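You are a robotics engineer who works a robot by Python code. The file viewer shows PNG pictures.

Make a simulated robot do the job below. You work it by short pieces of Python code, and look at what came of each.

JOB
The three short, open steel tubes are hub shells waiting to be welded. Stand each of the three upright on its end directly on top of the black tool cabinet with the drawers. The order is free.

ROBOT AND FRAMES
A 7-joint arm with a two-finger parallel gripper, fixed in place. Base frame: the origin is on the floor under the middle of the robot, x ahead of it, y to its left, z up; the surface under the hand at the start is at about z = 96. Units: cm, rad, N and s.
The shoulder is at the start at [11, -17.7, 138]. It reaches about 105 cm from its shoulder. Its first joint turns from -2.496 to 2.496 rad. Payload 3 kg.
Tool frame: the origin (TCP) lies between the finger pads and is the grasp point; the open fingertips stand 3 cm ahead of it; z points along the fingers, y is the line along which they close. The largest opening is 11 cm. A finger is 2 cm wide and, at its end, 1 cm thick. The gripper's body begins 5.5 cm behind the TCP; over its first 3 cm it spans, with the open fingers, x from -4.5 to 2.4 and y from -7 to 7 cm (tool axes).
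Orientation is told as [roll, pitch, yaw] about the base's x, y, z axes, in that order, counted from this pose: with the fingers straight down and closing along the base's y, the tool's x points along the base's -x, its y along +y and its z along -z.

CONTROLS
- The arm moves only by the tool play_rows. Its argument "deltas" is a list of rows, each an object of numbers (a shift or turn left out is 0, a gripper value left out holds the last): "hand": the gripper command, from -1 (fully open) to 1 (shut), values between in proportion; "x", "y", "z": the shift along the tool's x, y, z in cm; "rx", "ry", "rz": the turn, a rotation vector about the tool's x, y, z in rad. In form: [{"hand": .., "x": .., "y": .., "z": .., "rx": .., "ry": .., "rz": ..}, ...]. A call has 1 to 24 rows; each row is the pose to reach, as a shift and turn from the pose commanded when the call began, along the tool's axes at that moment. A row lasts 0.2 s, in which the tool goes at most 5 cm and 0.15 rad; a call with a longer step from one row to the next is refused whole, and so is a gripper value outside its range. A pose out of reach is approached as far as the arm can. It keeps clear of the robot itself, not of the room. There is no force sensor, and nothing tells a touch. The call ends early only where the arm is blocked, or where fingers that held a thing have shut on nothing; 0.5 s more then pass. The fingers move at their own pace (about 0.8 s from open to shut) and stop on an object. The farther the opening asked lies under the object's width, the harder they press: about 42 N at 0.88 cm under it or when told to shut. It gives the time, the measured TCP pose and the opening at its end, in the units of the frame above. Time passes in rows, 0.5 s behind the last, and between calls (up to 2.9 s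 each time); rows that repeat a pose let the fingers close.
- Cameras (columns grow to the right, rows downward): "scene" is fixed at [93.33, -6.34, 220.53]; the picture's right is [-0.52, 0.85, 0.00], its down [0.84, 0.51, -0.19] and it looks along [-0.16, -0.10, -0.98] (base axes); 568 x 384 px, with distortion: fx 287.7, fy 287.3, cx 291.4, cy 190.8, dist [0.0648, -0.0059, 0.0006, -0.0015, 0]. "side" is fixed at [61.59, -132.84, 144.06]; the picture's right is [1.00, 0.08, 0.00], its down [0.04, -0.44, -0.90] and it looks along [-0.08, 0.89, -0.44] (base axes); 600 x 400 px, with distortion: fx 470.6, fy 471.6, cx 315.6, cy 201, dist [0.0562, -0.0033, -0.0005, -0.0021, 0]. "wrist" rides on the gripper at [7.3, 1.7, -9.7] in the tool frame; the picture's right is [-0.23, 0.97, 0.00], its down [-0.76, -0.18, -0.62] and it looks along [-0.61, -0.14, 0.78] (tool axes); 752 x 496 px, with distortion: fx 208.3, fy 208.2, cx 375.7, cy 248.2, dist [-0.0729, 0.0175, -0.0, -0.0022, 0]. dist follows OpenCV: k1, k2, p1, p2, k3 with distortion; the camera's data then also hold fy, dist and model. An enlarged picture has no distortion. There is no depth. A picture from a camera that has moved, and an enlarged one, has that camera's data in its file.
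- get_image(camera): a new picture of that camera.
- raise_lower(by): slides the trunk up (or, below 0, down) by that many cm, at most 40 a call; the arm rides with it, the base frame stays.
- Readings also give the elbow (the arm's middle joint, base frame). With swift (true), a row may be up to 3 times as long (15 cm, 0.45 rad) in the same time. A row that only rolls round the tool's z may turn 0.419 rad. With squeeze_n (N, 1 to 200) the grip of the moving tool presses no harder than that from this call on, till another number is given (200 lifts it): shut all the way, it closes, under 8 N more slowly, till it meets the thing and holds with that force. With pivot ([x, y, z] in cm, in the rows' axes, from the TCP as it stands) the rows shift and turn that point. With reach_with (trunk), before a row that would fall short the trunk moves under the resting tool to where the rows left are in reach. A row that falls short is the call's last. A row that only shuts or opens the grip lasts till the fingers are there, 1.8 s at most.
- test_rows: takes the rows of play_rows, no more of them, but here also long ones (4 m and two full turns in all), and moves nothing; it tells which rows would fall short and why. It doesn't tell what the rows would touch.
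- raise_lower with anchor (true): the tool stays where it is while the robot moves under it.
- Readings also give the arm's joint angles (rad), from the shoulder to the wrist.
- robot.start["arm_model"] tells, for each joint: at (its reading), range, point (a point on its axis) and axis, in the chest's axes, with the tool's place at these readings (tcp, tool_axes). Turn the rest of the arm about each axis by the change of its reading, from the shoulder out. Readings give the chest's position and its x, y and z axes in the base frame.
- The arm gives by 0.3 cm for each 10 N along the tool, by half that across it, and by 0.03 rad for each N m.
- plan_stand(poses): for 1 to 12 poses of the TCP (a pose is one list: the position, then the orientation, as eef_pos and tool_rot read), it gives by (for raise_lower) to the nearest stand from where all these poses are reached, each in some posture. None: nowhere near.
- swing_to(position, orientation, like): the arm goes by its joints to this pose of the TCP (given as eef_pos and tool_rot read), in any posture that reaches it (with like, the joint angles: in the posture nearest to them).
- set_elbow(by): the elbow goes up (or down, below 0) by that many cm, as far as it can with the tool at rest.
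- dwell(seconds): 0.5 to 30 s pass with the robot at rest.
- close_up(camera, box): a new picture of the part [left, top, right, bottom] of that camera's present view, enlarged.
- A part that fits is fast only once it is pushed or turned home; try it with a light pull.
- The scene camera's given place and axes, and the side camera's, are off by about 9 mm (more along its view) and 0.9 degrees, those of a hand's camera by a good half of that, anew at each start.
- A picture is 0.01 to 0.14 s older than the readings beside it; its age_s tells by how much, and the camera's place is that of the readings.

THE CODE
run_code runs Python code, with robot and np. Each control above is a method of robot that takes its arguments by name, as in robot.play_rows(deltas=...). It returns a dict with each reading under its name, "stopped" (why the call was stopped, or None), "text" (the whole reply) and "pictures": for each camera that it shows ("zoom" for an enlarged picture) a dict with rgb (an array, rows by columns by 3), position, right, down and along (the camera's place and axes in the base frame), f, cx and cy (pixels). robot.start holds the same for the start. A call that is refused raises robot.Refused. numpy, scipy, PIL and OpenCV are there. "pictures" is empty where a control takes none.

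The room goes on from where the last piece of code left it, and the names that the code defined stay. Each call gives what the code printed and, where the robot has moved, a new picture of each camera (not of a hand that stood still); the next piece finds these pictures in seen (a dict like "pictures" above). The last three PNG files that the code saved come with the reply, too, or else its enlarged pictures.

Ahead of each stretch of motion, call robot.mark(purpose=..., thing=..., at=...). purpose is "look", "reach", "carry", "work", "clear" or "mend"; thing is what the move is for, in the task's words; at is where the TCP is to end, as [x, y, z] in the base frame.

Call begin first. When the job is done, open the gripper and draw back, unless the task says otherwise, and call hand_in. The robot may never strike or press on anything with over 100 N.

Request:
begin()

```text
The code runs in /workdir/runs/start0.
clock: 0.0
eef_pos: [76.11, -3.78, 117.85]
tool_rot: [0.002, -0.003, 0.0]
grip_width: 10.98
joint angles: [0.126, 0.651, -0.213, 0.04, 0.178, -0.691, 0.36]
elbow: [55.84, -11.05, 137.78]
trunk travel left (down, up): [-68.7, 20.3]
chest position: [0.33, -0.14, 129.44]
chest axes: [[1.0, -0.0004, -0.0024], [0.0004, 1.0, 0.0011], [0.0024, -0.0011, 1.0]]
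at 0 s; pictures: scene, wrist, side
```

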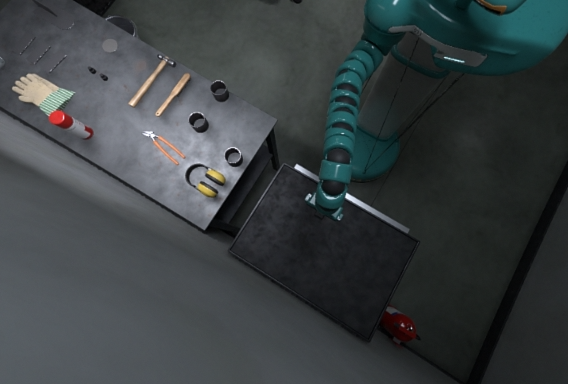

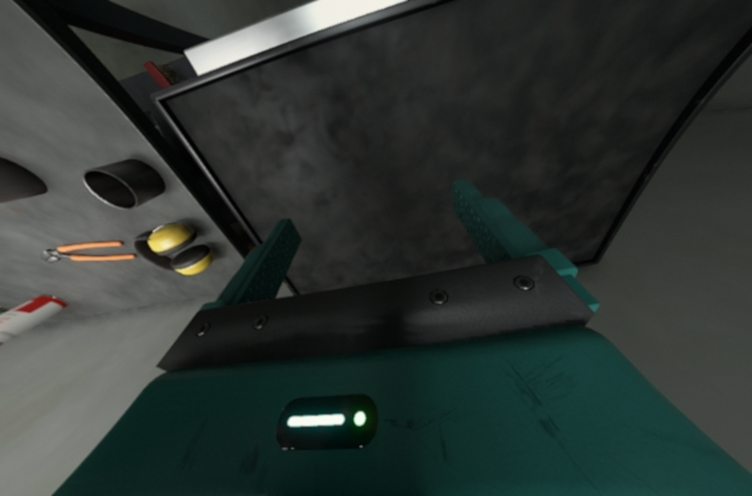

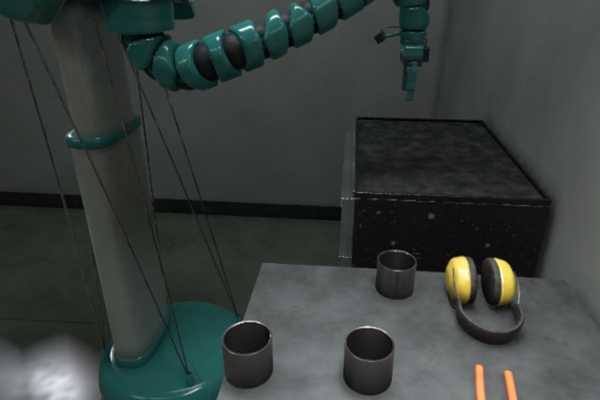

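```python
print(robot.start.keys())
print(robot.start['arm_model'])
from PIL import Image
def zoom(cam,box,name):
    r=robot.close_up(camera=cam,box=box)
    p=r['pictures']['zoom']
    Image.fromarray(p['rgb']).save(name)
    print(name,p['rgb'].shape,{k:v for k,v in p.items() if k!='rgb'})
    return p
zs=zoom('scene',[170,70,270,180],'a.png')
zd=zoom('side',[210,235,440,400],'b.png')
zw=zoom('wrist',[60,130,200,230],'c.png')
for c,p in robot.start['pictures'].items(): print(c,{k:v for k,v in p.items() if k!='rgb'})
```

```text
dict_keys(['stopped', 'text', 'clock', 'eef_pos', 'tool_rot', 'grip_width', 'joint angles', 'elbow', 'trunk travel left (down, up)', 'chest position', 'chest axes', 'pictures', 'arm_model'])
{'at': [0.12497, 0.65153, -0.21223, 0.03979, 0.17715, -0.69063, 0.35884], 'range': [[-2.46091, 2.46091], [-0.41888, 0.64577], [-0.62832, 0.62832], [-0.29671, 0.64577], [-2.86234, 2.86234], [-0.68068, 0.68068], [-3.00197, 3.00197]], 'point': [[10.66, -17.57, 8.56], [20.85, -18.87, -6.82], [32.87, -18.99, -1.97], [55.38, -11.02, 8.39], [60.71, -9.01, 11.55], [75.47, -3.49, 8.24], [75.51, -3.49, 2.24]], 'axis': [[0.0024, -0.0011, -1.0], [-0.3739, -2.9766, 0.0022], [0.7477, -0.0953, -1.8525], [1.0602, -3.8062, 0.6237], [0.8183, 0.3075, 0.4856], [1.0525, -2.8093, 0.0055], [0.0063, 0.0004, -1.0]], 'slides': [False, False, False, False, False, False, False], 'tcp': [75.59, -3.49, -11.26], 'tool_axes': [[-1.0, 0.0004, -0.0063], [0.0004, 1.0, 0.0004], [0.0063, 0.0004, -1.0]]}
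a.png (383, 568, 3) {'position': array([ 93.33,  -6.34, 220.53]), 'right': array([-0.5228,  0.8525,  0.    ]), 'down': array([ 0.837 ,  0.5133, -0.1895]), 'along': array([-0.1616, -0.0991, -0.9819]), 'f': 1010.8, 'cx': 531.5, 'cy': 420.3, 'age_s': 0.105}
b.png (396, 600, 3) {'position': array([  61.59, -132.84,  144.06]), 'right': array([0.9964, 0.0848, 0.    ]), 'down': array([ 0.0374, -0.4402, -0.8971]), 'along': array([-0.076 ,  0.8939, -0.4417]), 'f': 1143.1, 'cx': 276.9, 'cy': -82.3, 'age_s': 0.069}
c.png (497, 752, 3) {'position': array([ 68.91,  -2.05, 127.38]), 'right': array([0.228 , 0.9737, 0.0017]), 'down': array([ 0.7606, -0.1792,  0.624 ]), 'along': array([ 0.6079, -0.141 , -0.7814]), 'f': 957.8, 'cx': 1569.4, 'cy': 584.6, 'age_s': 0.03}
scene {'position': array([ 93.33,  -6.34, 220.53]), 'right': array([-0.5228,  0.8525,  0.    ]), 'down': array([ 0.837 ,  0.5133, -0.1895]), 'along': array([-0.1616, -0.0991, -0.9819]), 'f': 287.7, 'cx': 291.4, 'cy': 190.8, 'fy': 287.3, 'dist': array([ 0.0648, -0.0059,  0.0006, -0.0015,  0.    ]), 'model': 'radial', 'age_s': 0.105}
wrist {'position': array([ 68.91,  -2.05, 127.38]), 'right': array([0.228 , 0.9737, 0.0017]), 'down': array([ 0.7606, -0.1792,  0.624 ]), 'along': array([ 0.6079, -0.141 , -0.7814]), 'f': 208.3, 'cx': 375.7, 'cy': 248.2, 'fy': 208.2, 'dist': array([-0.0729,  0.0175, -0.    , -0.0022,  0.    ]), 'model': 'radial', 'age_s': 0.03}
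side {'position': array([  61.59, -132.84,  144.06]), 'right': array([0.9964, 0.0848, 0.    ]), 'down': array([ 0.0374, -0.4402, -0.8971]), 'along': array([-0.076 ,  0.8939, -0.4417]), 'f': 470.6, 'cx': 315.6, 'cy': 201.0, 'fy': 471.6, 'dist': array([ 0.0562, -0.0033, -0.0005, -0.0021,  0.    ]), 'model': 'radial', 'age_s': 0.069}
at 0 s; pictures: a.png, b.png, c.png
```

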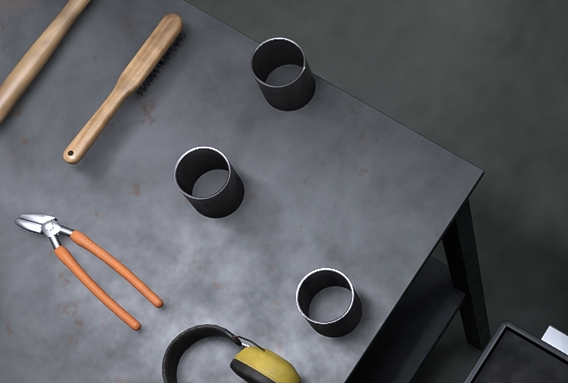

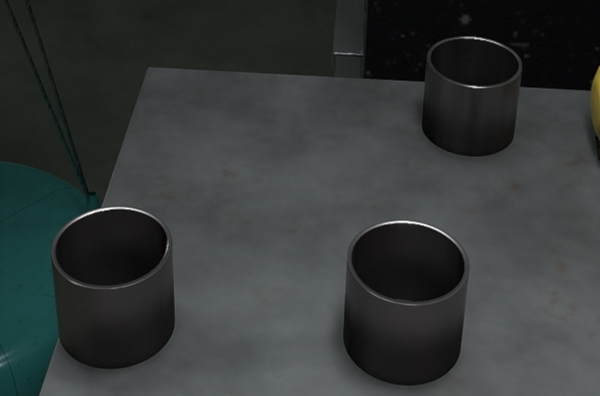

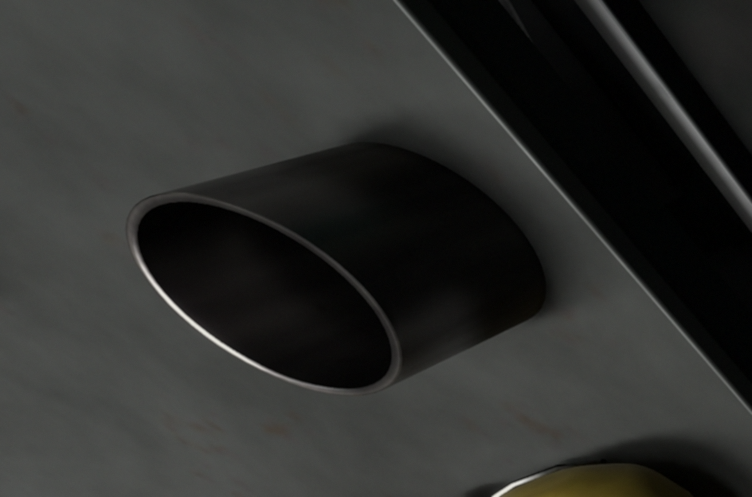

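```python
import cv2
def ray(p,u,v):
    if 'dist' in p:
        K=np.array([[p['f'],0,p['cx']],[0,p['fy'],p['cy']],[0,0,1]])
        x,y=cv2.undistortPoints(np.array([[[u,v]]],float),K,np.array(p['dist']))[0,0]
    else: x,y=(u-p['cx'])/p['f'],(v-p['cy'])/p['f']
    d=p['right']*x+p['down']*y+p['along']
    return np.array(p['position']),d/np.linalg.norm(d)
def tri(*rs):
    A=sum(np.eye(3)-np.outer(d,d) for o,d in rs); b=sum((np.eye(3)-np.outer(d,d))@o for o,d in rs)
    X=np.linalg.solve(A,b)
    return X.round(2),[round(float(np.linalg.norm(np.cross(X-o,d))),2) for o,d in rs]
def atz(r,z):
    o,d=r; return (o+d*(z-o[2])/d[2]).round(2)
print('A',tri(ray(zs,325,295),ray(zd,474,62),ray(zw,263,292)),tri(ray(zs,325,295),ray(zd,474,62)))
print('B',tri(ray(zs,203,173),ray(zd,408,263)))
print('C',tri(ray(zs,278,62),ray(zd,112,248)))
print('bench corner',tri(ray(zs,484,172),ray(zd,148,67)))
S=robot.start['pictures']
print('cab',tri(ray(S['scene'],284,164),ray(S['side'],355,196),ray(S['wrist'],152,95)))
print('cab',tri(ray(S['scene'],229,251),ray(S['side'],551,202)))
print('cab',tri(ray(S['scene'],420,241),ray(S['side'],356,118)))
print('cab',tri(ray(S['scene'],369,341),ray(S['side'],482,120),ray(S['wrist'],598,263)))
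z1=zoom('scene',[215,150,435,350],'a.png')
z2=zoom('side',[330,90,570,260],'b.png')
z3=zoom('scene',[0,0,200,140],'c.png')
```

```text
A (array([ 71.44, -52.19,  91.97]), [0.85, 0.48, 0.75]) (array([ 71.54, -51.74,  91.21]), [0.4, 0.4])
B (array([ 65.7 , -75.71,  91.1 ]), [0.44, 0.44])
C (array([ 46.49, -76.31,  91.34]), [0.59, 0.59])
bench corner (array([ 42.74, -44.99,  84.44]), [0.69, 0.69])
cab (array([ 62.91, -29.2 ,  94.98]), [1.25, 0.62, 1.01])
cab (array([108.61, -28.  ,  94.31]), [0.2, 0.2])
cab (array([62.24, 39.29, 94.03]), [0.15, 0.15])
cab (array([108.17,  39.04,  95.23]), [0.18, 1.0, 1.01])
a.png (383, 568, 3) {'position': array([ 93.33,  -6.34, 220.53]), 'right': array([-0.5228,  0.8525,  0.    ]), 'down': array([ 0.837 ,  0.5133, -0.1895]), 'along': array([-0.1616, -0.0991, -0.9819]), 'f': 558.9, 'cx': 220.1, 'cy': 79.2, 'age_s': 0.105}
b.png (396, 600, 3) {'position': array([  61.59, -132.84,  144.06]), 'right': array([0.9964, 0.0848, 0.    ]), 'down': array([ 0.0374, -0.4402, -0.8971]), 'along': array([-0.076 ,  0.8939, -0.4417]), 'f': 1100.3, 'cx': -10.6, 'cy': 258.0, 'age_s': 0.069}
c.png (383, 568, 3) {'position': array([ 93.33,  -6.34, 220.53]), 'right': array([-0.5228,  0.8525,  0.    ]), 'down': array([ 0.837 ,  0.5133, -0.1895]), 'along': array([-0.1616, -0.0991, -0.9819]), 'f': 804.2, 'cx': 787.0, 'cy': 517.7, 'age_s': 0.105}
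at 0 s; pictures: a.png, b.png, c.png
```

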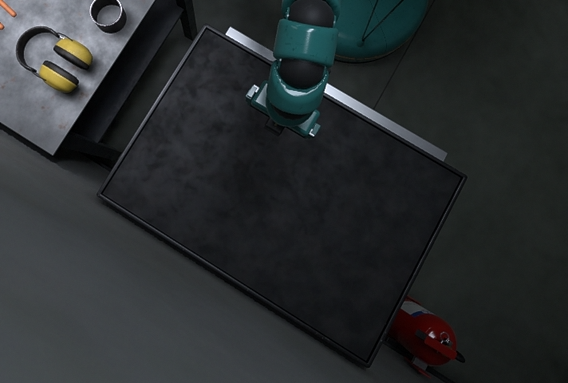

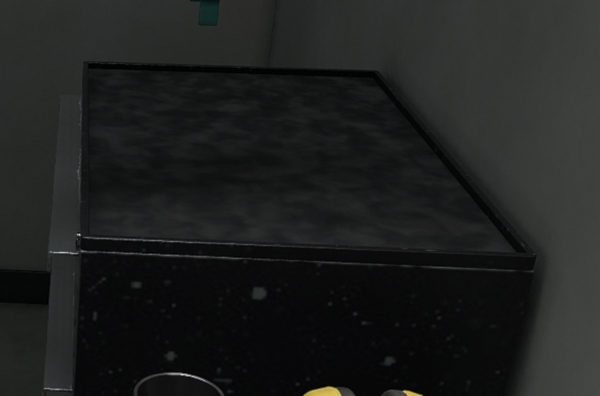

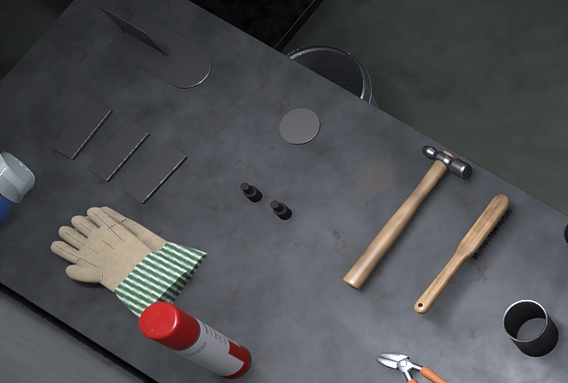

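```python
g1=zoom('side',[365,15,455,110],'a.png')
g2=zoom('scene',[270,150,365,230],'b.png')
g3=zoom('wrist',[130,20,520,280],'c.png')
def proj(p,X):
    X=np.atleast_2d(X)-p['position']
    c=np.stack([X@p['right'],X@p['down'],X@p['along']],1)
    if 'dist' in p:
        K=np.array([[p['f'],0,p['cx']],[0,p['fy'],p['cy']],[0,0,1]])
        return cv2.projectPoints(c,np.zeros(3),np.zeros(3),K,np.array(p['dist']))[0][:,0]
    return c[:,:2]/c[:,2:]*p['f']+[p['cx'],p['cy']]
tips=np.array([[76.11+a,-3.78+b,114.85] for b in(-5.5,5.5) for a in(-1,1)])
for g in(g1,g2,g3): print(proj(g,tips).round(1))
```

```text
a.png (396, 600, 3) {'position': array([  61.59, -132.84,  144.06]), 'right': array([0.9964, 0.0848, 0.    ]), 'down': array([ 0.0374, -0.4402, -0.8971]), 'along': array([-0.076 ,  0.8939, -0.4417]), 'f': 1987.9, 'cx': -96.9, 'cy': 776.8, 'age_s': 0.069}
b.png (383, 568, 3) {'position': array([ 93.33,  -6.34, 220.53]), 'right': array([-0.5228,  0.8525,  0.    ]), 'down': array([ 0.837 ,  0.5133, -0.1895]), 'along': array([-0.1616, -0.0991, -0.9819]), 'f': 1377.7, 'cx': 159.3, 'cy': 195.3, 'age_s': 0.105}
c.png (497, 752, 3) {'position': array([ 68.91,  -2.05, 127.38]), 'right': array([0.228 , 0.9737, 0.0017]), 'down': array([ 0.7606, -0.1792,  0.624 ]), 'along': array([ 0.6079, -0.141 , -0.7814]), 'f': 367.2, 'cx': 468.8, 'cy': 436.9, 'age_s': 0.03}
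[[292.3 327. ]
 [325.2 327.6]
 [277.4 287.6]
 [307.8 288.2]]
[[249.7 237.4]
 [236.4 259.1]
 [372.6 311.2]
 [359.6 333.4]]
[[326.6 391.4]
 [348.1 430.2]
 [611.5 330.4]
 [611.1 378.7]]
at 0 s; pictures: a.png, b.png, c.png
```

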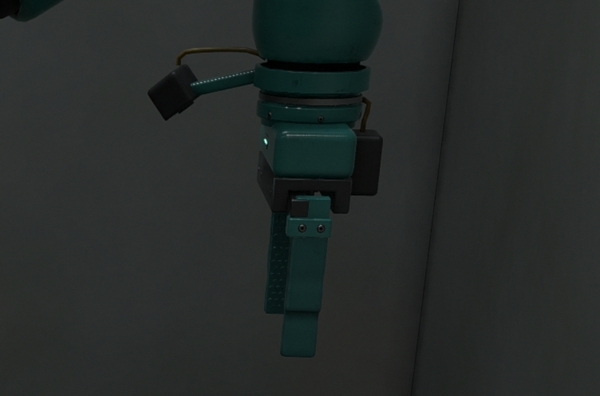

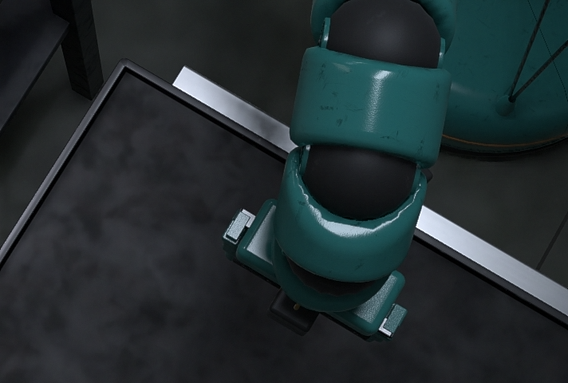

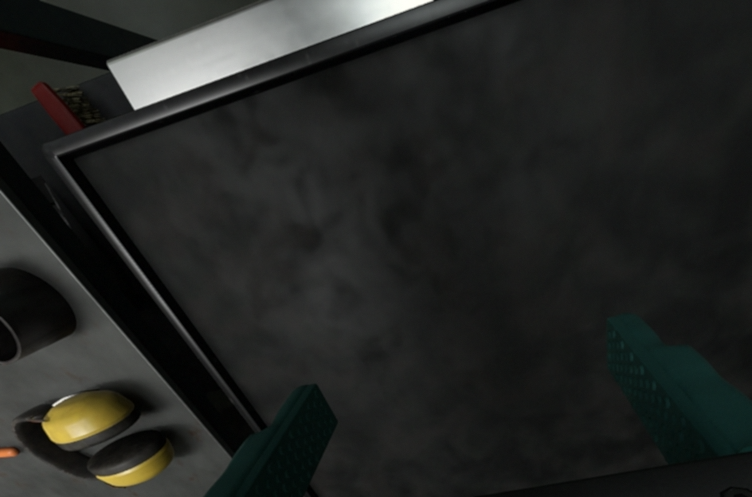

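```python
def sheet(items,name,gam=0.6):
    out=[];ps=[]
    for cam,u,v,h in items:
        p=robot.close_up(camera=cam,box=[u-h,v-h,u+h,v+h])['pictures']['zoom']
        H,W=p['rgb'].shape[:2]; y0=H//2-150; x0=W//2-150
        im=p['rgb'][y0:y0+300,x0:x0+300]
        q=dict(p); q['cx']=p['cx']-x0+300*len(out); q['cy']=p['cy']-y0; q['cam']=cam
        out.append((255*(im/255.)**gam).astype(np.uint8)); ps.append(q)
    Image.fromarray(np.hstack(out)).save(name)
    return ps
c1=sheet([('scene',284,165,25),('scene',229,251,25),('scene',420,241,25),('scene',369,341,25)],'a.png')
c2=sheet([('side',355,196,25),('side',551,202,25),('side',356,118,25),('side',482,120,25)],'b.png')
c3=sheet([('wrist',152,95,35),('wrist',598,263,35),('wrist',185,52,35),('wrist',125,250,35)],'c.png')
```

```text
at 0 s; pictures: a.png, b.png, c.png
```

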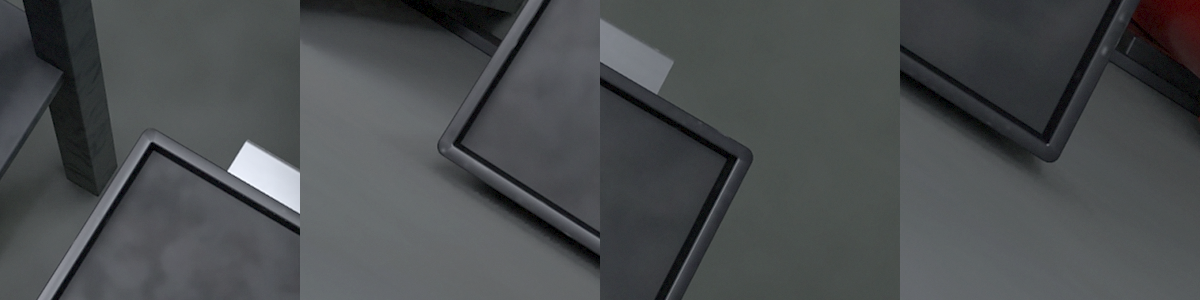

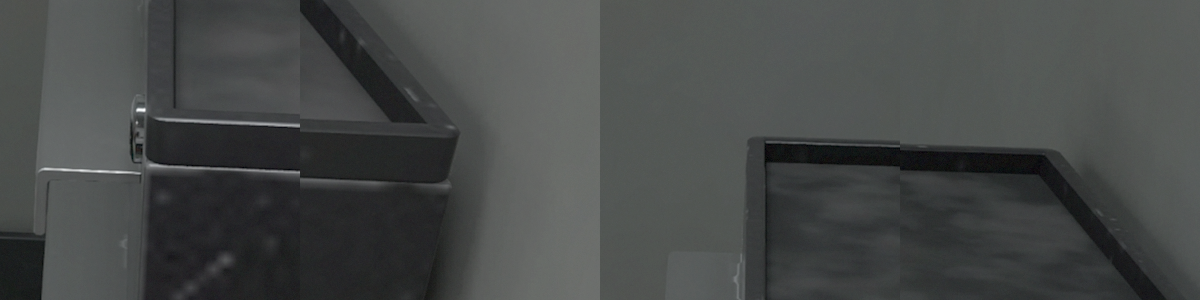

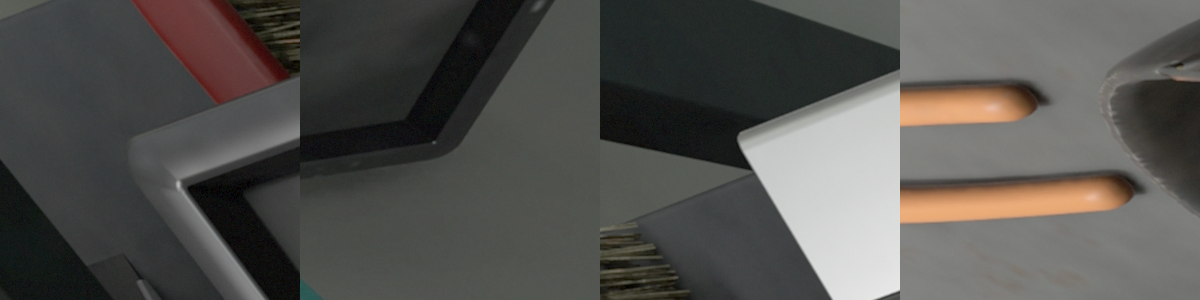

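```python
from scipy.optimize import least_squares
from scipy.spatial.transform import Rotation as Ro
def corr(p,e):
    q=dict(p); B=np.stack([p['right'],p['down'],p['along']],1)
    q['position']=p['position']+B@e[:3]; B2=B@Ro.from_rotvec(e[3:]).as_matrix()
    q['right'],q['down'],q['along']=B2.T
    return q
CI={'scene':0,'side':1,'wrist':2}
R0=np.diag([-1.,1,-1])
def toolR(rpy): return Ro.from_euler('xyz',rpy).as_matrix()@R0
P0=np.array(robot.start['eef_pos']); Rt0=toolR(robot.start['tool_rot'])
tp=lambda v:P0+Rt0@np.array(v,float)
known=[('side',g1,(298,356.5),tp([0,-6.5,3]),2),('side',g1,(265,312),tp([1,5.5,3]),2),
('scene',g2,(316.5,272),tp([0,0,-6.5]),3),
('wrist',g3,(316,384),tp([1,-5.5,3]),3),('wrist',g3,(337,422),tp([-1,-5.5,3]),3),('wrist',g3,(609,319),tp([1,5.5,3]),3),('wrist',g3,(608,366),tp([-1,5.5,3]),3)]
cab=[(0,1,c1[0],(152,142)),(0,1,c2[0],(174,110)),(0,1,c3[0],(184,186)),(0,0,c1[0],(155,150)),(0,0,c3[0],(243,193)),
(1,1,c1[1],(452,148)),(1,1,c2[1],(428,124)),
(2,1,c1[2],(738,158)),(2,1,c2[2],(765,143)),(2,0,c1[2],(727,159)),(2,0,c2[2],(766,163)),
(3,1,c1[3],(1048,146)),(3,1,c2[3],(1044,154)),(3,1,c3[1],(433,141)),(3,0,c1[3],(1043,136)),(3,0,c2[3],(1039,174)),(3,0,c3[1],(406,120))]
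rim=[(0,1,'side',zd,[(426,57),(522,67),(474,36),(474,88)]),(0,0,'side',zd,[(470,155)]),
(1,1,'side',zd,[(347,257),(470,268),(406,221),(410,306)]),(1,0,'side',zd,[(404,385)]),
(2,1,'side',zd,[(51,252),(172,243),(116,207),(108,289)]),(2,0,'side',zd,[(113,368)]),
(0,1,'scene',zs,[(296,297),(355,293),(327,268),(324,323)]),
(1,1,'scene',zs,[(174,175),(231,171),(205,146),(201,199)]),(1,0,'scene',zs,[(214,218),(244,190)]),
(2,1,'scene',zs,[(251,64),(305,60),(280,37),(276,87)]),(2,0,'scene',zs,[(287,111),(316,84)]),
(0,1,'wrist',zw,[(125,228),(175,191),(402,360),(352,394),(290,232)]),(0,0,'wrist',zw,[(546,290),(470,185),(380,143)])]
def unpack(x):
    return x[:18].reshape(3,6),x[18:26].reshape(4,2),x[26:28],x[28:40].reshape(3,4),x[40]
def res(x):
    E,K,kz,T,zb=unpack(x); r=[]
    for i,s in enumerate([1,1,.55]):
        r+=list(E[i,:3]/(np.array([.5,.5,.8])*s))+list(E[i,3:]/(.009*s))
    for c,p,uv,X,s in known: r+=list((proj(corr(p,E[CI[c]]),X)[0]-uv)/s)
    for k,t,p,uv in cab: r+=list((proj(corr(p,E[CI[p['cam']]]),[*K[k],kz[t]])[0]-uv)/2.5)
    for k,t,c,p,pts in rim:
        q=corr(p,E[CI[c]]); z=T[k,2] if t else zb
        for u,v in pts:
            o,d=ray(q,u,v); X=o+d*(z-o[2])/d[2]
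            r.append((np.linalg.norm(X[:2]-T[k,:2])-T[k,3])/.12)
    r.append((kz[0]-96)/1.0)
    return np.array(r)
x0=np.r_[np.zeros(18),63,-28,108,-28,63,39,108,39,95,96,71.5,-52,92,3.7,65.7,-75.7,92,3.7,46.5,-76.3,92,3.7,85]
def fit(x0):
    s=least_squares(res,x0); sd=np.sqrt(np.diag(np.linalg.inv(s.jac.T@s.jac)))
    np.set_printoptions(precision=3,suppress=True)
    print(s.cost,len(s.fun),np.abs(s.fun).max())
    for a,b in zip(unpack(s.x),unpack(sd)): print(a,'\n +-',np.round(b,3).tolist())
    return s.x
xf=fit(x0)
def overlay(p,c,name,gam=.7):
    E,K,kz,T,zb=unpack(xf); im=(255*(p['rgb']/255.)**gam).astype(np.uint8).copy(); q=corr(p,E[CI[c]])
    a=np.linspace(0,2*np.pi,40)
    for t in T:
        for z in(t[2],zb):
            for u,v in proj(q,np.c_[t[0]+t[3]*np.cos(a),t[1]+t[3]*np.sin(a),z+0*a]):
                if abs(u)<3000 and abs(v)<3000: cv2.circle(im,(int(round(u)),int(round(v))),1,(255,0,0),-1)
    Image.fromarray(im).save(name)
overlay(zs,'scene','a.png');overlay(zd,'side','b.png');overlay(zw,'wrist','c.png')
```

```text
17.175654880995317 106 1.8250454848218396
[[ 0.254  0.15  -0.516  0.005 -0.003  0.003]
 [ 0.319 -0.198  0.345  0.009  0.005 -0.008]
 [ 0.257  0.326  0.347  0.001  0.     0.004]] 
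 +- [[0.375, 0.359, 0.462, 0.003, 0.003, 0.003], [0.352, 0.217, 0.586, 0.001, 0.003, 0.002], [0.074, 0.079, 0.095, 0.003, 0.003, 0.002]]
[[ 63.921 -28.156]
 [108.049 -28.024]
 [ 63.753  37.536]
 [107.721  37.702]] 
 +- [[0.106, 0.16], [0.203, 0.21], [0.167, 0.283], [0.219, 0.28]]
[95.862 96.971] 
 +- [0.136, 0.127]
[[ 71.84  -51.727  92.903   3.881]
 [ 65.994 -75.757  92.876   3.865]
 [ 46.995 -76.177  92.932   3.824]] 
 +- [[0.15, 0.25, 0.16, 0.037], [0.211, 0.342, 0.186, 0.042], [0.239, 0.357, 0.192, 0.042]]
86.30232055481807 
 +- 0.196
at 0 s; pictures: a.png, b.png, c.png
```

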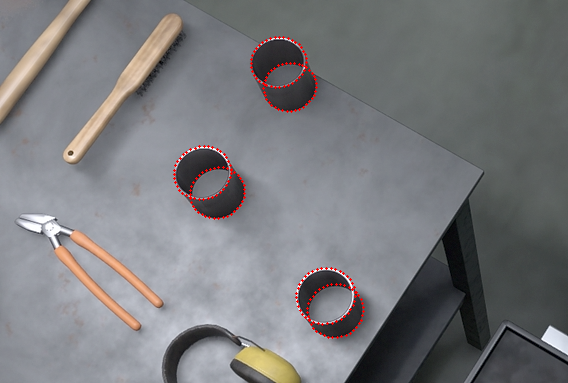

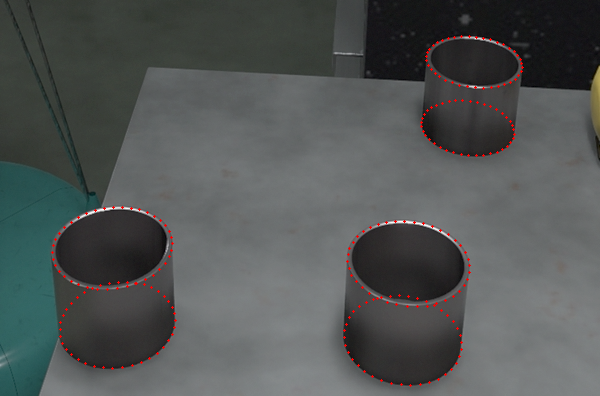

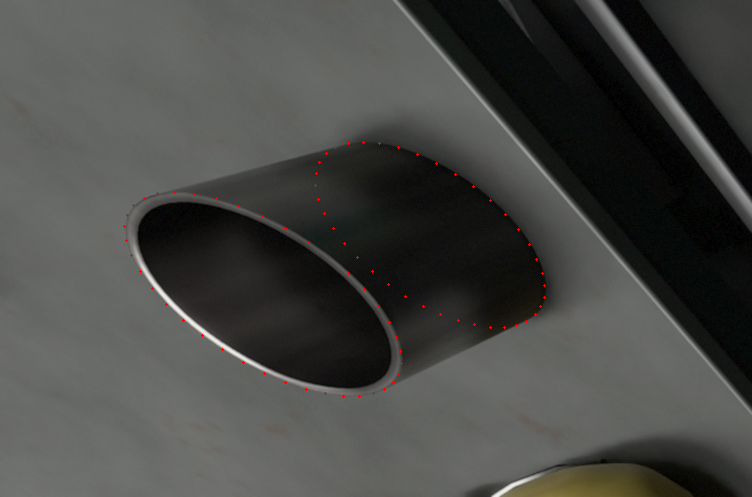

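```python
E,K,kz,T,zb=unpack(xf)
G=[[*t[:2],90.6] for t in T]
PL=[[80,-2,100.3],[90,-17,100.3],[76,-17,100.3]]
for g in G+PL:
    print(g,robot.plan_stand(poses=[[*map(float,g),0,0,0],[float(g[0]),float(g[1]),107,0,0,0]])['text'])
print(robot.plan_stand(poses=[[float(g[0]),float(g[1]),z,0,0,0] for g in G+PL for z in (g[2],107)])['text'])
M=robot.start['arm_model']
def fk(q):
    R=np.eye(3);t=np.zeros(3);pts=[]
    for i in range(7):
        p=np.array(M['point'][i]); pts.append(R@p+t)
        Ri=Ro.from_rotvec(np.array(M['axis'][i])*(q[i]-M['at'][i])).as_matrix()
        t=t+R@(p-Ri@p); R=R@Ri
    return R@np.array(M['tcp'])+t,R@np.array(M['tool_axes']).T,np.array(pts)
rg=np.array(M['range']); CH=np.array(robot.start['chest position'])
def ik(P,yaw,dz,q0=None):
    q0=np.clip(M['at'] if q0 is None else q0,rg[:,0]+1e-3,rg[:,1]-1e-3); Rd=toolR([0,0,yaw])
    def f(q):
        p,R,_=fk(q); return np.r_[p+CH+[0,0,dz]-P,30*Ro.from_matrix(R@Rd.T).as_rotvec(),.05*(q-q0)]
    s=least_squares(f,q0,bounds=rg.T); return s.x,np.linalg.norm(s.fun[:6])
for dz in (0,-5,-10,-15,-20):
    print(dz,[round(ik(np.array([g[0],g[1],z]),0,dz)[1],1) for g in G+PL for z in (g[2],107)])
for g in G+PL:
    for z in (g[2],107):
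        q,e=ik(np.array([g[0],g[1],z]),0,0); print(np.round(g[:2]),z,q,round(e,2))
print('earmuff',tri(ray(corr(S['scene'],E[0]),215,176),ray(corr(S['side'],E[1]),461,265)))
```

```text
[np.float64(71.840467289212), np.float64(-51.72720094269863), 90.6] by: None
[np.float64(65.99381684754674), np.float64(-75.75688053309618), 90.6] by: None
[np.float64(46.99536567130238), np.float64(-76.17735839356237), 90.6] by: 0.0
[80, -2, 100.3] by: None
[90, -17, 100.3] by: None
[76, -17, 100.3] by: 0.0
by: None
0 [np.float64(0.3), np.float64(0.0), np.float64(8.8), np.float64(7.9), np.float64(0.0), np.float64(0.0), np.float64(0.2), np.float64(0.3), np.float64(7.1), np.float64(7.1), np.float64(0.0), np.float64(0.0)]
-5 [np.float64(0.0), np.float64(0.2), np.float64(8.2), np.float64(8.3), np.float64(0.0), np.float64(0.0), np.float64(0.2), np.float64(1.0), np.float64(7.0), np.float64(7.5), np.float64(0.0), np.float64(0.0)]
-10 [np.float64(0.0), np.float64(1.4), np.float64(7.8), np.float64(9.0), np.float64(0.0), np.float64(0.6), np.float64(0.8), np.float64(2.1), np.float64(7.3), np.float64(8.3), np.float64(0.0), np.float64(1.0)]
-15 [np.float64(0.0), np.float64(3.6), np.float64(7.8), np.float64(10.1), np.float64(0.0), np.float64(3.5), np.float64(1.7), np.float64(3.9), np.float64(8.0), np.float64(9.4), np.float64(0.0), np.float64(4.6)]
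-20 [np.float64(0.0), np.float64(7.4), np.float64(8.1), np.float64(11.6), np.float64(0.0), np.float64(7.6), np.float64(3.1), np.float64(7.4), np.float64(9.0), np.float64(10.9), np.float64(3.6), np.float64(8.7)]
[ 72. -52.] 90.6 [ 0.569  0.44  -0.03   0.138 -0.016 -0.624 -0.515] 0.29
[ 72. -52.] 107 [ 0.658  0.569 -0.093  0.059  0.027 -0.648 -0.463] 0.0
[ 66. -76.] 90.6 [ 0.872  0.446 -0.03   0.138 -0.015 -0.581 -0.817] 8.82
[ 66. -76.] 107 [ 0.871  0.528 -0.029  0.138 -0.    -0.666 -0.813] 7.89
[ 47. -76.] 90.6 [ 0.903  0.42   0.107  0.176  0.069 -0.657 -1.081] 0.0
[ 47. -76.] 107 [ 1.03   0.592  0.007  0.009 -0.004 -0.605 -1.043] 0.0
[80 -2] 100.3 [-0.165  0.494 -0.03   0.138 -0.004 -0.678  0.223] 0.15
[80 -2] 107 [-0.165  0.549 -0.029  0.1    0.007 -0.681  0.226] 0.34
[ 90 -17] 100.3 [ 0.05   0.494 -0.03   0.138 -0.004 -0.638  0.008] 7.06
[ 90 -17] 107 [ 0.05   0.528 -0.029  0.138  0.002 -0.671  0.01 ] 7.09
[ 76 -17] 100.3 [ 0.302  0.591 -0.222 -0.063  0.088 -0.502  0.128] 0.0
[ 76 -17] 107 [ 0.301  0.633 -0.214 -0.062  0.137 -0.542  0.115] 0.0
earmuff (array([ 84.2 , -52.81,  93.29]), [0.1, 0.1])
at 0 s; pictures: scene, wrist, side
```

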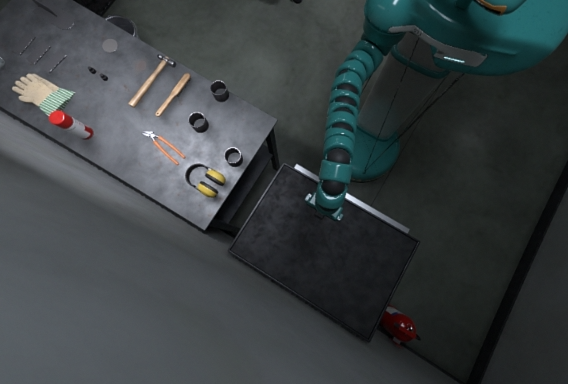

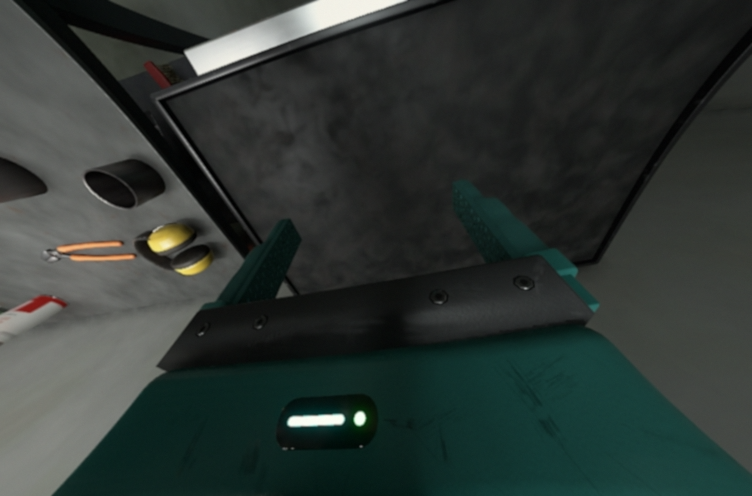

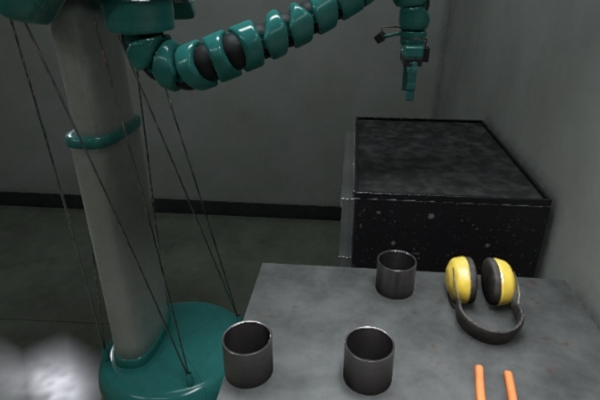

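```python
SH=np.array([11,-17.7])
def Rof(P,tilt,dyaw=0):
    yaw=np.arctan2(P[1]-SH[1],P[0]-SH[0])+dyaw
    return [0,-tilt,float(yaw)]
def ik(P,rpy,dz=0,q0=None):
    q0=np.clip(M['at'] if q0 is None else q0,rg[:,0]+1e-3,rg[:,1]-1e-3); Rd=toolR(rpy)
    def f(q):
        p,R,_=fk(q); return np.r_[p+CH+[0,0,dz]-P,100*Ro.from_matrix(R@Rd.T).as_rotvec(),.05*(q-q0)]
    s=least_squares(f,q0,bounds=rg.T); return s.x,np.linalg.norm(s.fun[:6])
print(toolR(Rof([80,-17.7],.5)))
for tilt in (.15,.3,.4,.45,.5,.55,.6):
    for z in (90.5,100,108):
        print(tilt,z,[r for r in range(58,90,2) if ik(np.array([11+r,-17.7,z]),[0,-tilt,0])[1]<.03])
for tilt in (.4,.45,.5,.55):
    g=G[1]; print(tilt,robot.plan_stand(poses=[[float(g[0]),float(g[1]),z,*Rof(g,tilt)] for z in (90.4,100,106)])['text'],ik(np.array(g),Rof(g,tilt)))
```

```text
[[-0.878  0.     0.479]
 [ 0.     1.     0.   ]
 [-0.479  0.    -0.878]]
0.15 90.5 [58, 60, 62, 64, 66, 68, 70, 72]
0.15 100 [60, 62, 64, 66, 68, 70, 72]
0.15 108 [62, 64, 66, 68, 70, 72]
0.3 90.5 [58, 60, 62, 64, 66, 68, 70, 72, 74]
0.3 100 [62, 64, 66, 68, 70, 72, 74, 76]
0.3 108 [64, 66, 68, 70, 72, 74, 76]
0.4 90.5 [58, 60, 62, 64, 66, 68, 70, 72, 74, 76]
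0.4 100 [62, 64, 66, 68, 70, 72, 74, 76, 78]
0.4 108 [66, 68, 70, 72, 74, 76, 78]
0.45 90.5 [58, 60, 62, 64, 66, 68, 70, 72, 74, 76]
0.45 100 [62, 64, 66, 68, 70, 72, 74, 76, 78]
0.45 108 [68, 70, 72, 74, 76, 78]
0.5 90.5 [60, 62, 64, 66, 68, 70, 72, 74, 76, 78]
0.5 100 [62, 64, 66, 68, 70, 72, 74, 76, 78]
0.5 108 [68, 70, 72, 74, 76, 78]
0.55 90.5 [62, 64, 66, 68, 70, 72, 74, 76, 78]
0.55 100 [66, 68, 70, 72, 74, 76, 78, 80]
0.55 108 [70, 72, 74, 76, 78, 80]
0.6 90.5 [64, 66, 68, 70, 72, 74, 76, 78]
0.6 100 [66, 68, 70, 72, 74, 76, 78, 80]
0.6 108 [70, 72, 74, 76, 78, 80]
0.4 by: None (array([ 0.872,  0.435, -0.03 ,  0.138, -0.015, -0.485, -0.006]), np.float64(3.2395219889282982))
0.45 by: None (array([ 0.872,  0.432, -0.03 ,  0.138, -0.016, -0.466, -0.006]), np.float64(2.476766417422267))
0.5 by: -10.0 (array([ 0.872,  0.428, -0.03 ,  0.138, -0.016, -0.447, -0.006]), np.float64(1.748832319521311))
0.55 by: -10.0 (array([ 0.872,  0.425, -0.03 ,  0.138, -0.016, -0.427, -0.007]), np.float64(1.0588948146853543))
at 0 s; pictures: scene, wrist, side
```

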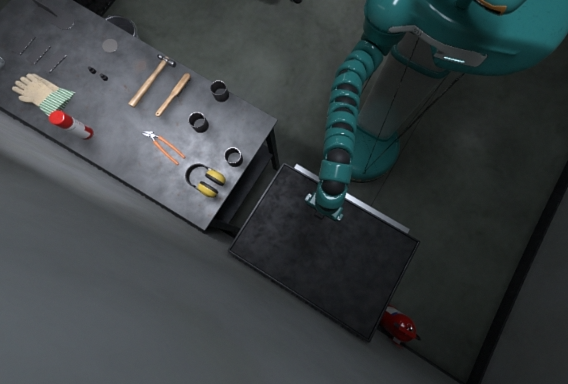

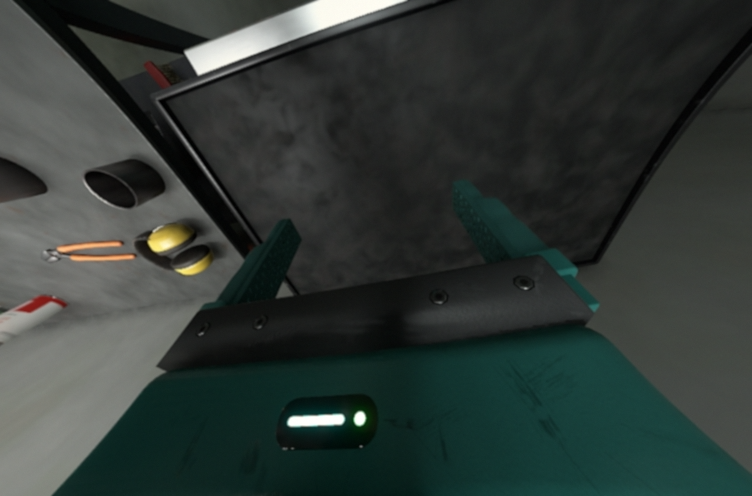

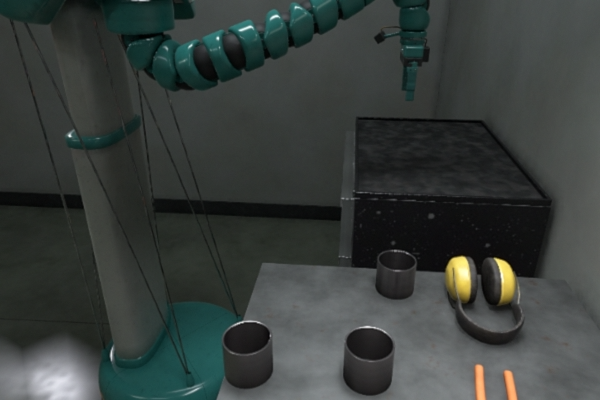

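```python
from scipy.interpolate import BSpline
def pol(r,a,z): return np.array([SH[0]+r*np.cos(a),SH[1]+r*np.sin(a),z])
def topol(P): return np.hypot(*(np.array(P[:2])-SH)),np.arctan2(P[1]-SH[1],P[0]-SH[0])
# a way point: r, angle, z, tilt, yaw
def W(r,a,z,t): return np.array([r,a,z,t,a])
def curve(ws,vmax=4.0,n=None):
    ws=np.array(ws,float); k=min(2,len(ws)-1)
    kn=np.r_[[0]*k,np.linspace(0,1,len(ws)-k+1),[1]*k]
    w=BSpline(kn,ws,k)(np.linspace(0,1,600))
    P=np.array([pol(*a[:3]) for a in w])
    ds=np.maximum(np.linalg.norm(np.diff(P,axis=0),axis=1),np.linalg.norm(np.diff(w[:,3:],axis=0),axis=1)*40)+1e-9
    s=np.r_[0,np.cumsum(ds)]
    for m in range(2,60):
        i=np.arange(m); v=np.minimum(np.minimum(.9+1.1*i,vmax),.35+.55*(m-1-i)+.1*(m-1-i)**2)
        if v.sum()>=s[-1]: break
    st=np.cumsum(v)/v.sum()*s[-1]
    ww=np.stack([np.interp(st,s,w[:,j]) for j in range(5)],1)
    return [(pol(*a[:3]),toolR([0,-a[3],a[4]])) for a in ww]
cmd=[P0.copy(),Rt0.copy()]
def rows(ps,hand=None):
    out=[]
    for i,(P,R) in enumerate(ps):
        d=cmd[1].T@(P-cmd[0]); rv=Ro.from_matrix(cmd[1].T@R).as_rotvec()
        r=dict(zip(['x','y','z','rx','ry','rz'],map(float,[*d,*rv])))
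        if hand is not None: r['hand']=float(hand)
        out.append(r)
    return out
def play(ps,hand=None,**kw):
    global last
    assert len(ps)<=24,len(ps)
    last=robot.play_rows(deltas=rows(ps,hand),**kw); cmd[:]=ps[-1]
    print(last['text']); print('err',np.array(last['eef_pos'])-cmd[0],Ro.from_matrix(toolR(last['tool_rot'])@cmd[1].T).as_rotvec())
    assert last['stopped'] is None,last['stopped']
    return last
def L(P): return [round(float(a),2) for a in P]
rA,aA=topol(T[0]);rB,aB=topol(T[1]);rC,aC=topol(T[2]); r0,a0=topol(P0)
wpre=W(rA-1.5,aA,98.5,.25)
p1=curve([[r0,a0,P0[2],0,0],[r0+1,(a0+aA)/2,112,.12,aA/2],W(rA-2.5,aA,105,.25),wpre])
print(len(p1),robot.test_rows(deltas=rows(p1))['text'])
for t in (.62,.66,.7,.74):
    print(t,ik(pol(rB,aB,90.3),[0,-t,aB]),robot.plan_stand(poses=[[*L(pol(r,a,z)),0,-t,float(a)] for r,a,z in [(rB,aB,90.3),(rB+.6,aB,90.3),(76,aB,106),(78,0,106),(78,0,100)]])['text'])
```

```text
18 every row is in reach
0.62 (array([ 0.872,  0.418, -0.03 ,  0.138, -0.016, -0.397, -0.008]), np.float64(0.24300594836235578)) by: -20.0
0.66 (array([ 0.759,  0.41 ,  0.062,  0.147,  0.076, -0.388, -0.056]), np.float64(0.0002148087310317307)) by: -20.0
0.7 (array([ 0.692,  0.394,  0.116,  0.17 ,  0.138, -0.392, -0.072]), np.float64(8.957470940876155e-05)) by: -20.0
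0.74 (array([ 0.663,  0.379,  0.142,  0.191,  0.173, -0.393, -0.069]), np.float64(6.682244199365915e-05)) by: -20.0
at 0 s; pictures: scene, wrist, side
```

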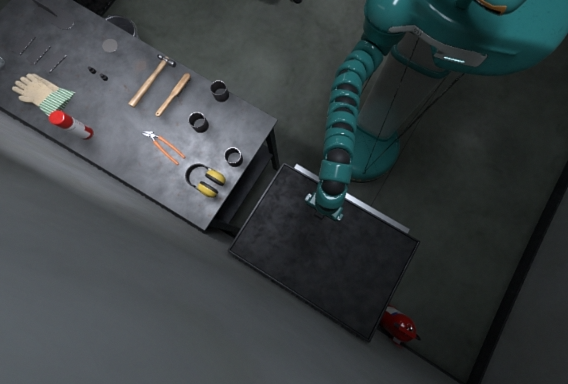

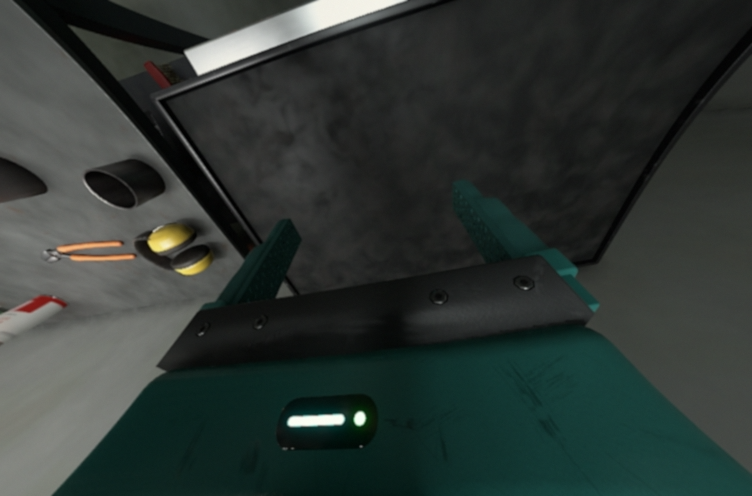

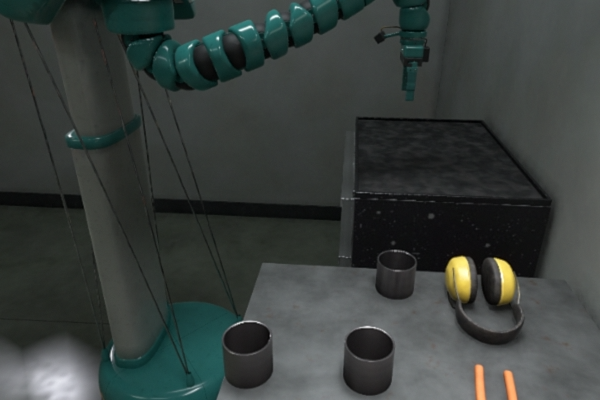

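```python
def pose(w): return (pol(*w[:3]),toolR([0,-w[3],w[4]]))
for t in (.66,.7,.74):
    ws=[W(70,0,109,.25),W(73,aB/2,107,.5),W(76,aB,98,t),W(rB,aB,90.3,t),W(rB+.4,aB,90.3,t),W(rB-1,aB,104,t),W(77,aB/2,106,t),W(77,0,106,t),W(77,0,100,t),W(73,0,109,t)]
    print(t,robot.test_rows(deltas=rows([pose(w) for w in ws]))['text'])
t=.25
ws=[wpre,W(rA,aA,90.5,t),W(rA,aA,106,t),W(70,0,106,t),W(70,.4,106,t),W(70,.4,100,t),W(69,.4,109,t),W(69,-.3,109,t),W(rC-1,aC,100,t),W(rC,aC,90.5,t),W(rC,aC,106,t),W(70,-.4,106,t),W(70,.2,106,t),W(70,.2,100,t)]
print(robot.test_rows(deltas=rows([pose(w) for w in ws]))['text'])
print(np.array([p for p,R in p1]).round(1))
```

```text
0.66 every row is in reach
0.7 every row is in reach
0.74 every row is in reach
every row is in reach
[[ 76.3  -4.6 117.6]
 [ 76.7  -6.4 117.2]
 [ 77.3  -9.3 116.5]
 [ 77.8 -13.  115.5]
 [ 78.1 -16.8 114.6]
 [ 78.1 -20.5 113.7]
 [ 78.  -24.3 112.7]
 [ 77.6 -28.  111.7]
 [ 76.9 -31.7 110.7]
 [ 76.1 -35.4 109.7]
 [ 75.  -38.9 108.7]
 [ 73.7 -42.4 107.5]
 [ 72.3 -45.7 105.9]
 [ 71.1 -48.6 103.7]
 [ 70.5 -50.2 101.5]
 [ 70.4 -50.8  99.8]
 [ 70.5 -51.   98.8]
 [ 70.5 -51.   98.5]]
at 0 s; pictures: scene, wrist, side
```

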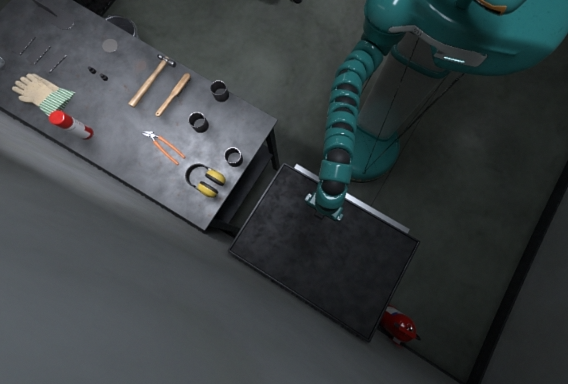

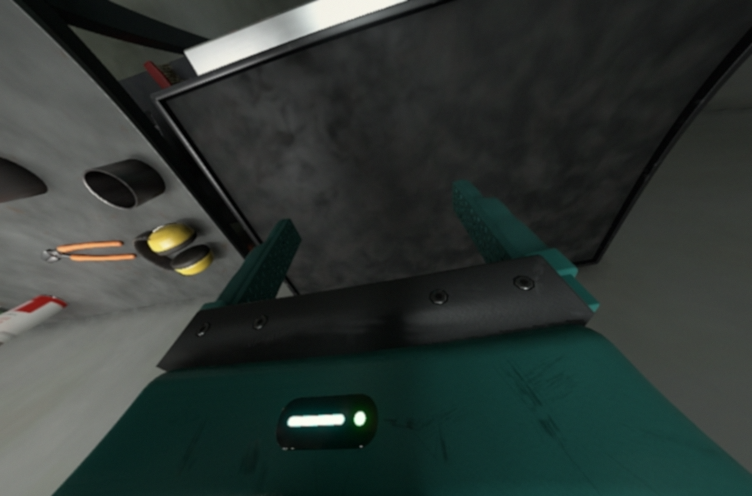

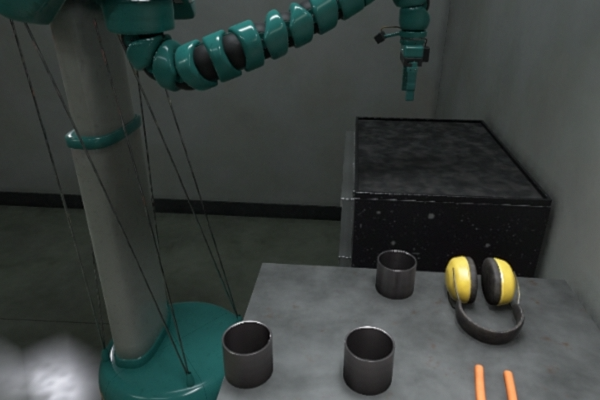

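```python
robot.mark(purpose='reach',thing='first hub shell (steel tube)',at=L(pol(rA,aA,90.5)))
play(p1,hand=-1)
w2=zoom('wrist',[240,90,520,300],'a.png'); overlay(w2,'wrist','a.png')
s2=zoom('side',[340,190,450,305],'b.png'); overlay(s2,'side','b.png')
Pn=np.array(last['eef_pos']);Rn=toolR(last['tool_rot'])
print(proj(corr(s2,E[1]),[Pn+Rn@v for v in np.array([[0,-6.5,3],[0,5.5,3]])]))
```

```text
clock: 4.6
eef_pos: [70.38, -50.89, 98.51]
tool_rot: [-0.003, -0.25, -0.508]
grip_width: 10.98
joint angles: [1.388, 0.532, -0.592, 0.038, -0.054, -0.497, 0.304]
elbow: [43.73, -42.85, 122.73]
joints allow a turn about the tool's z of: [2.967, -3.316]
trunk travel left (down, up): [-68.7, 20.3]
chest position: [0.21, -0.27, 129.16]
chest axes: [[1.0, 0.0, -0.0018], [0.0, 1.0, 0.0027], [0.0018, -0.0027, 1.0]]
err [-0.151  0.105  0.01 ] [-0.003  0.001  0.001]
a.png (497, 752, 3) {'position': array([ 63.06, -44.59, 105.91]), 'right': array([0.667, 0.743, 0.053]), 'down': array([ 0.426, -0.438,  0.792]), 'along': array([ 0.612, -0.505, -0.609]), 'f': 463.4, 'cx': 362.8, 'cy': 376.9, 'age_s': 0.046}
b.png (396, 600, 3) {'position': array([  61.59, -132.84,  144.06]), 'right': array([0.996, 0.085, 0.   ]), 'down': array([ 0.037, -0.44 , -0.897]), 'along': array([-0.076,  0.894, -0.442]), 'f': 1626.3, 'cx': 26.2, 'cy': 37.7, 'age_s': 0.086}
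[[243.259 247.157]
 [334.972 157.158]]
at 5 s; pictures: scene, wrist, side, a.png, b.png
```

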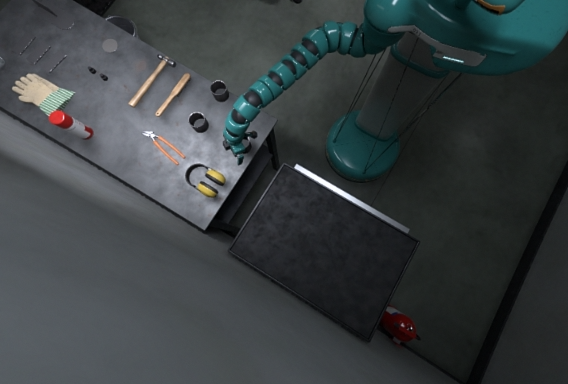

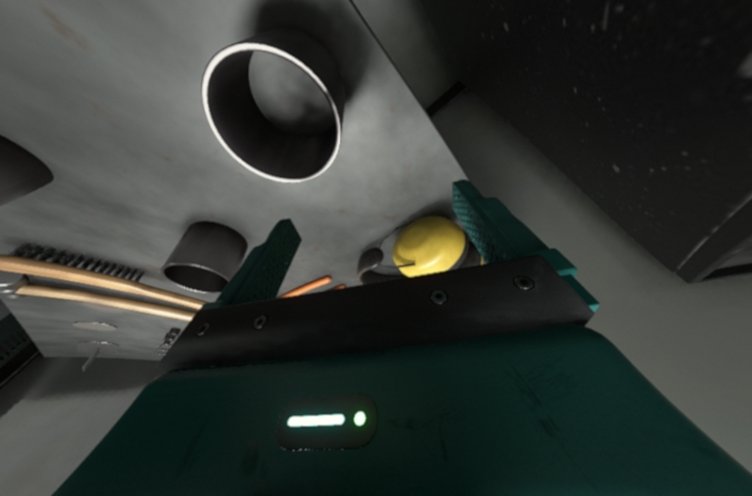

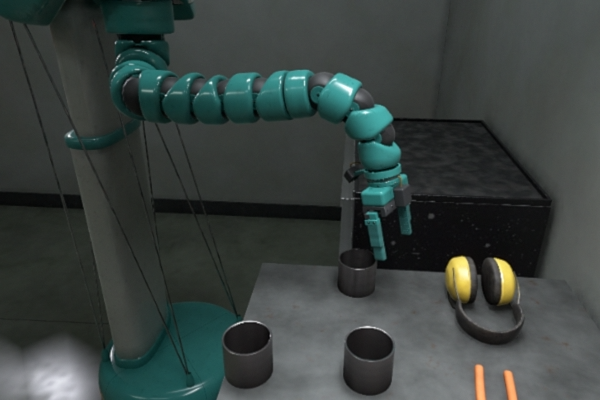

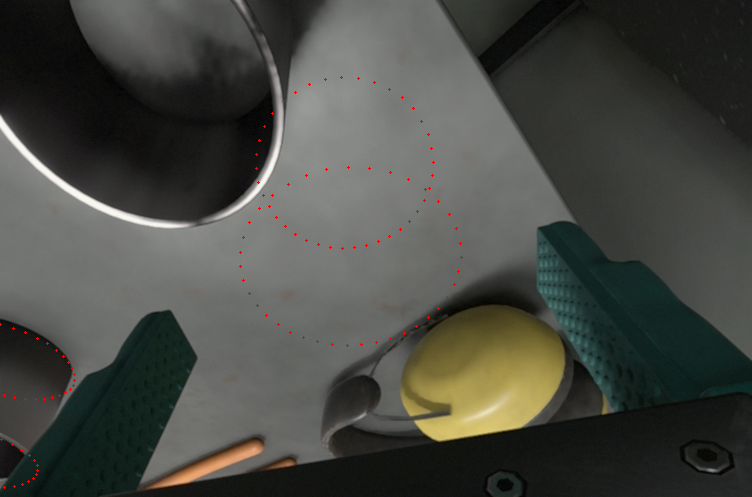

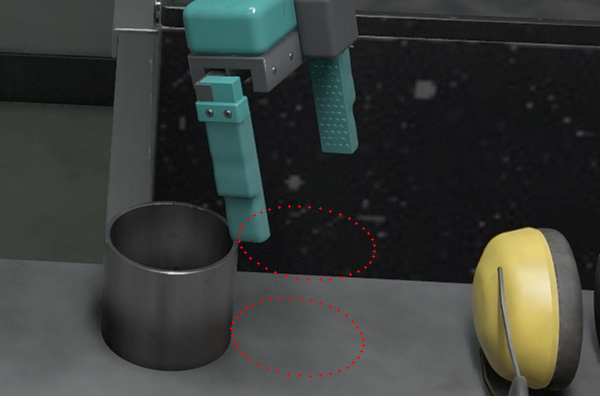

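```python
w3=zoom('wrist',[185,15,365,200],'a.png')
s3=zoom('side',[210,235,440,400],'b.png'); overlay(s3,'side','b.png')
c3_=zoom('scene',[170,70,270,180],'c.png'); overlay(c3_,'scene','c.png')
```

```text
a.png (497, 752, 3) {'position': array([ 63.06, -44.59, 105.91]), 'right': array([0.667, 0.743, 0.053]), 'down': array([ 0.426, -0.438,  0.792]), 'along': array([ 0.612, -0.505, -0.609]), 'f': 510.6, 'cx': 638.9, 'cy': 615.8, 'age_s': 0.046}
b.png (396, 600, 3) {'position': array([  61.59, -132.84,  144.06]), 'right': array([0.996, 0.085, 0.   ]), 'down': array([ 0.037, -0.44 , -0.897]), 'along': array([-0.076,  0.894, -0.442]), 'f': 1143.1, 'cx': 276.9, 'cy': -82.3, 'age_s': 0.086}
c.png (383, 568, 3) {'position': array([ 93.33,  -6.34, 220.53]), 'right': array([-0.523,  0.853,  0.   ]), 'down': array([ 0.837,  0.513, -0.19 ]), 'along': array([-0.162, -0.099, -0.982]), 'f': 1010.8, 'cx': 531.5, 'cy': 420.3, 'age_s': 0.055}
at 5 s; pictures: a.png, b.png, c.png
```

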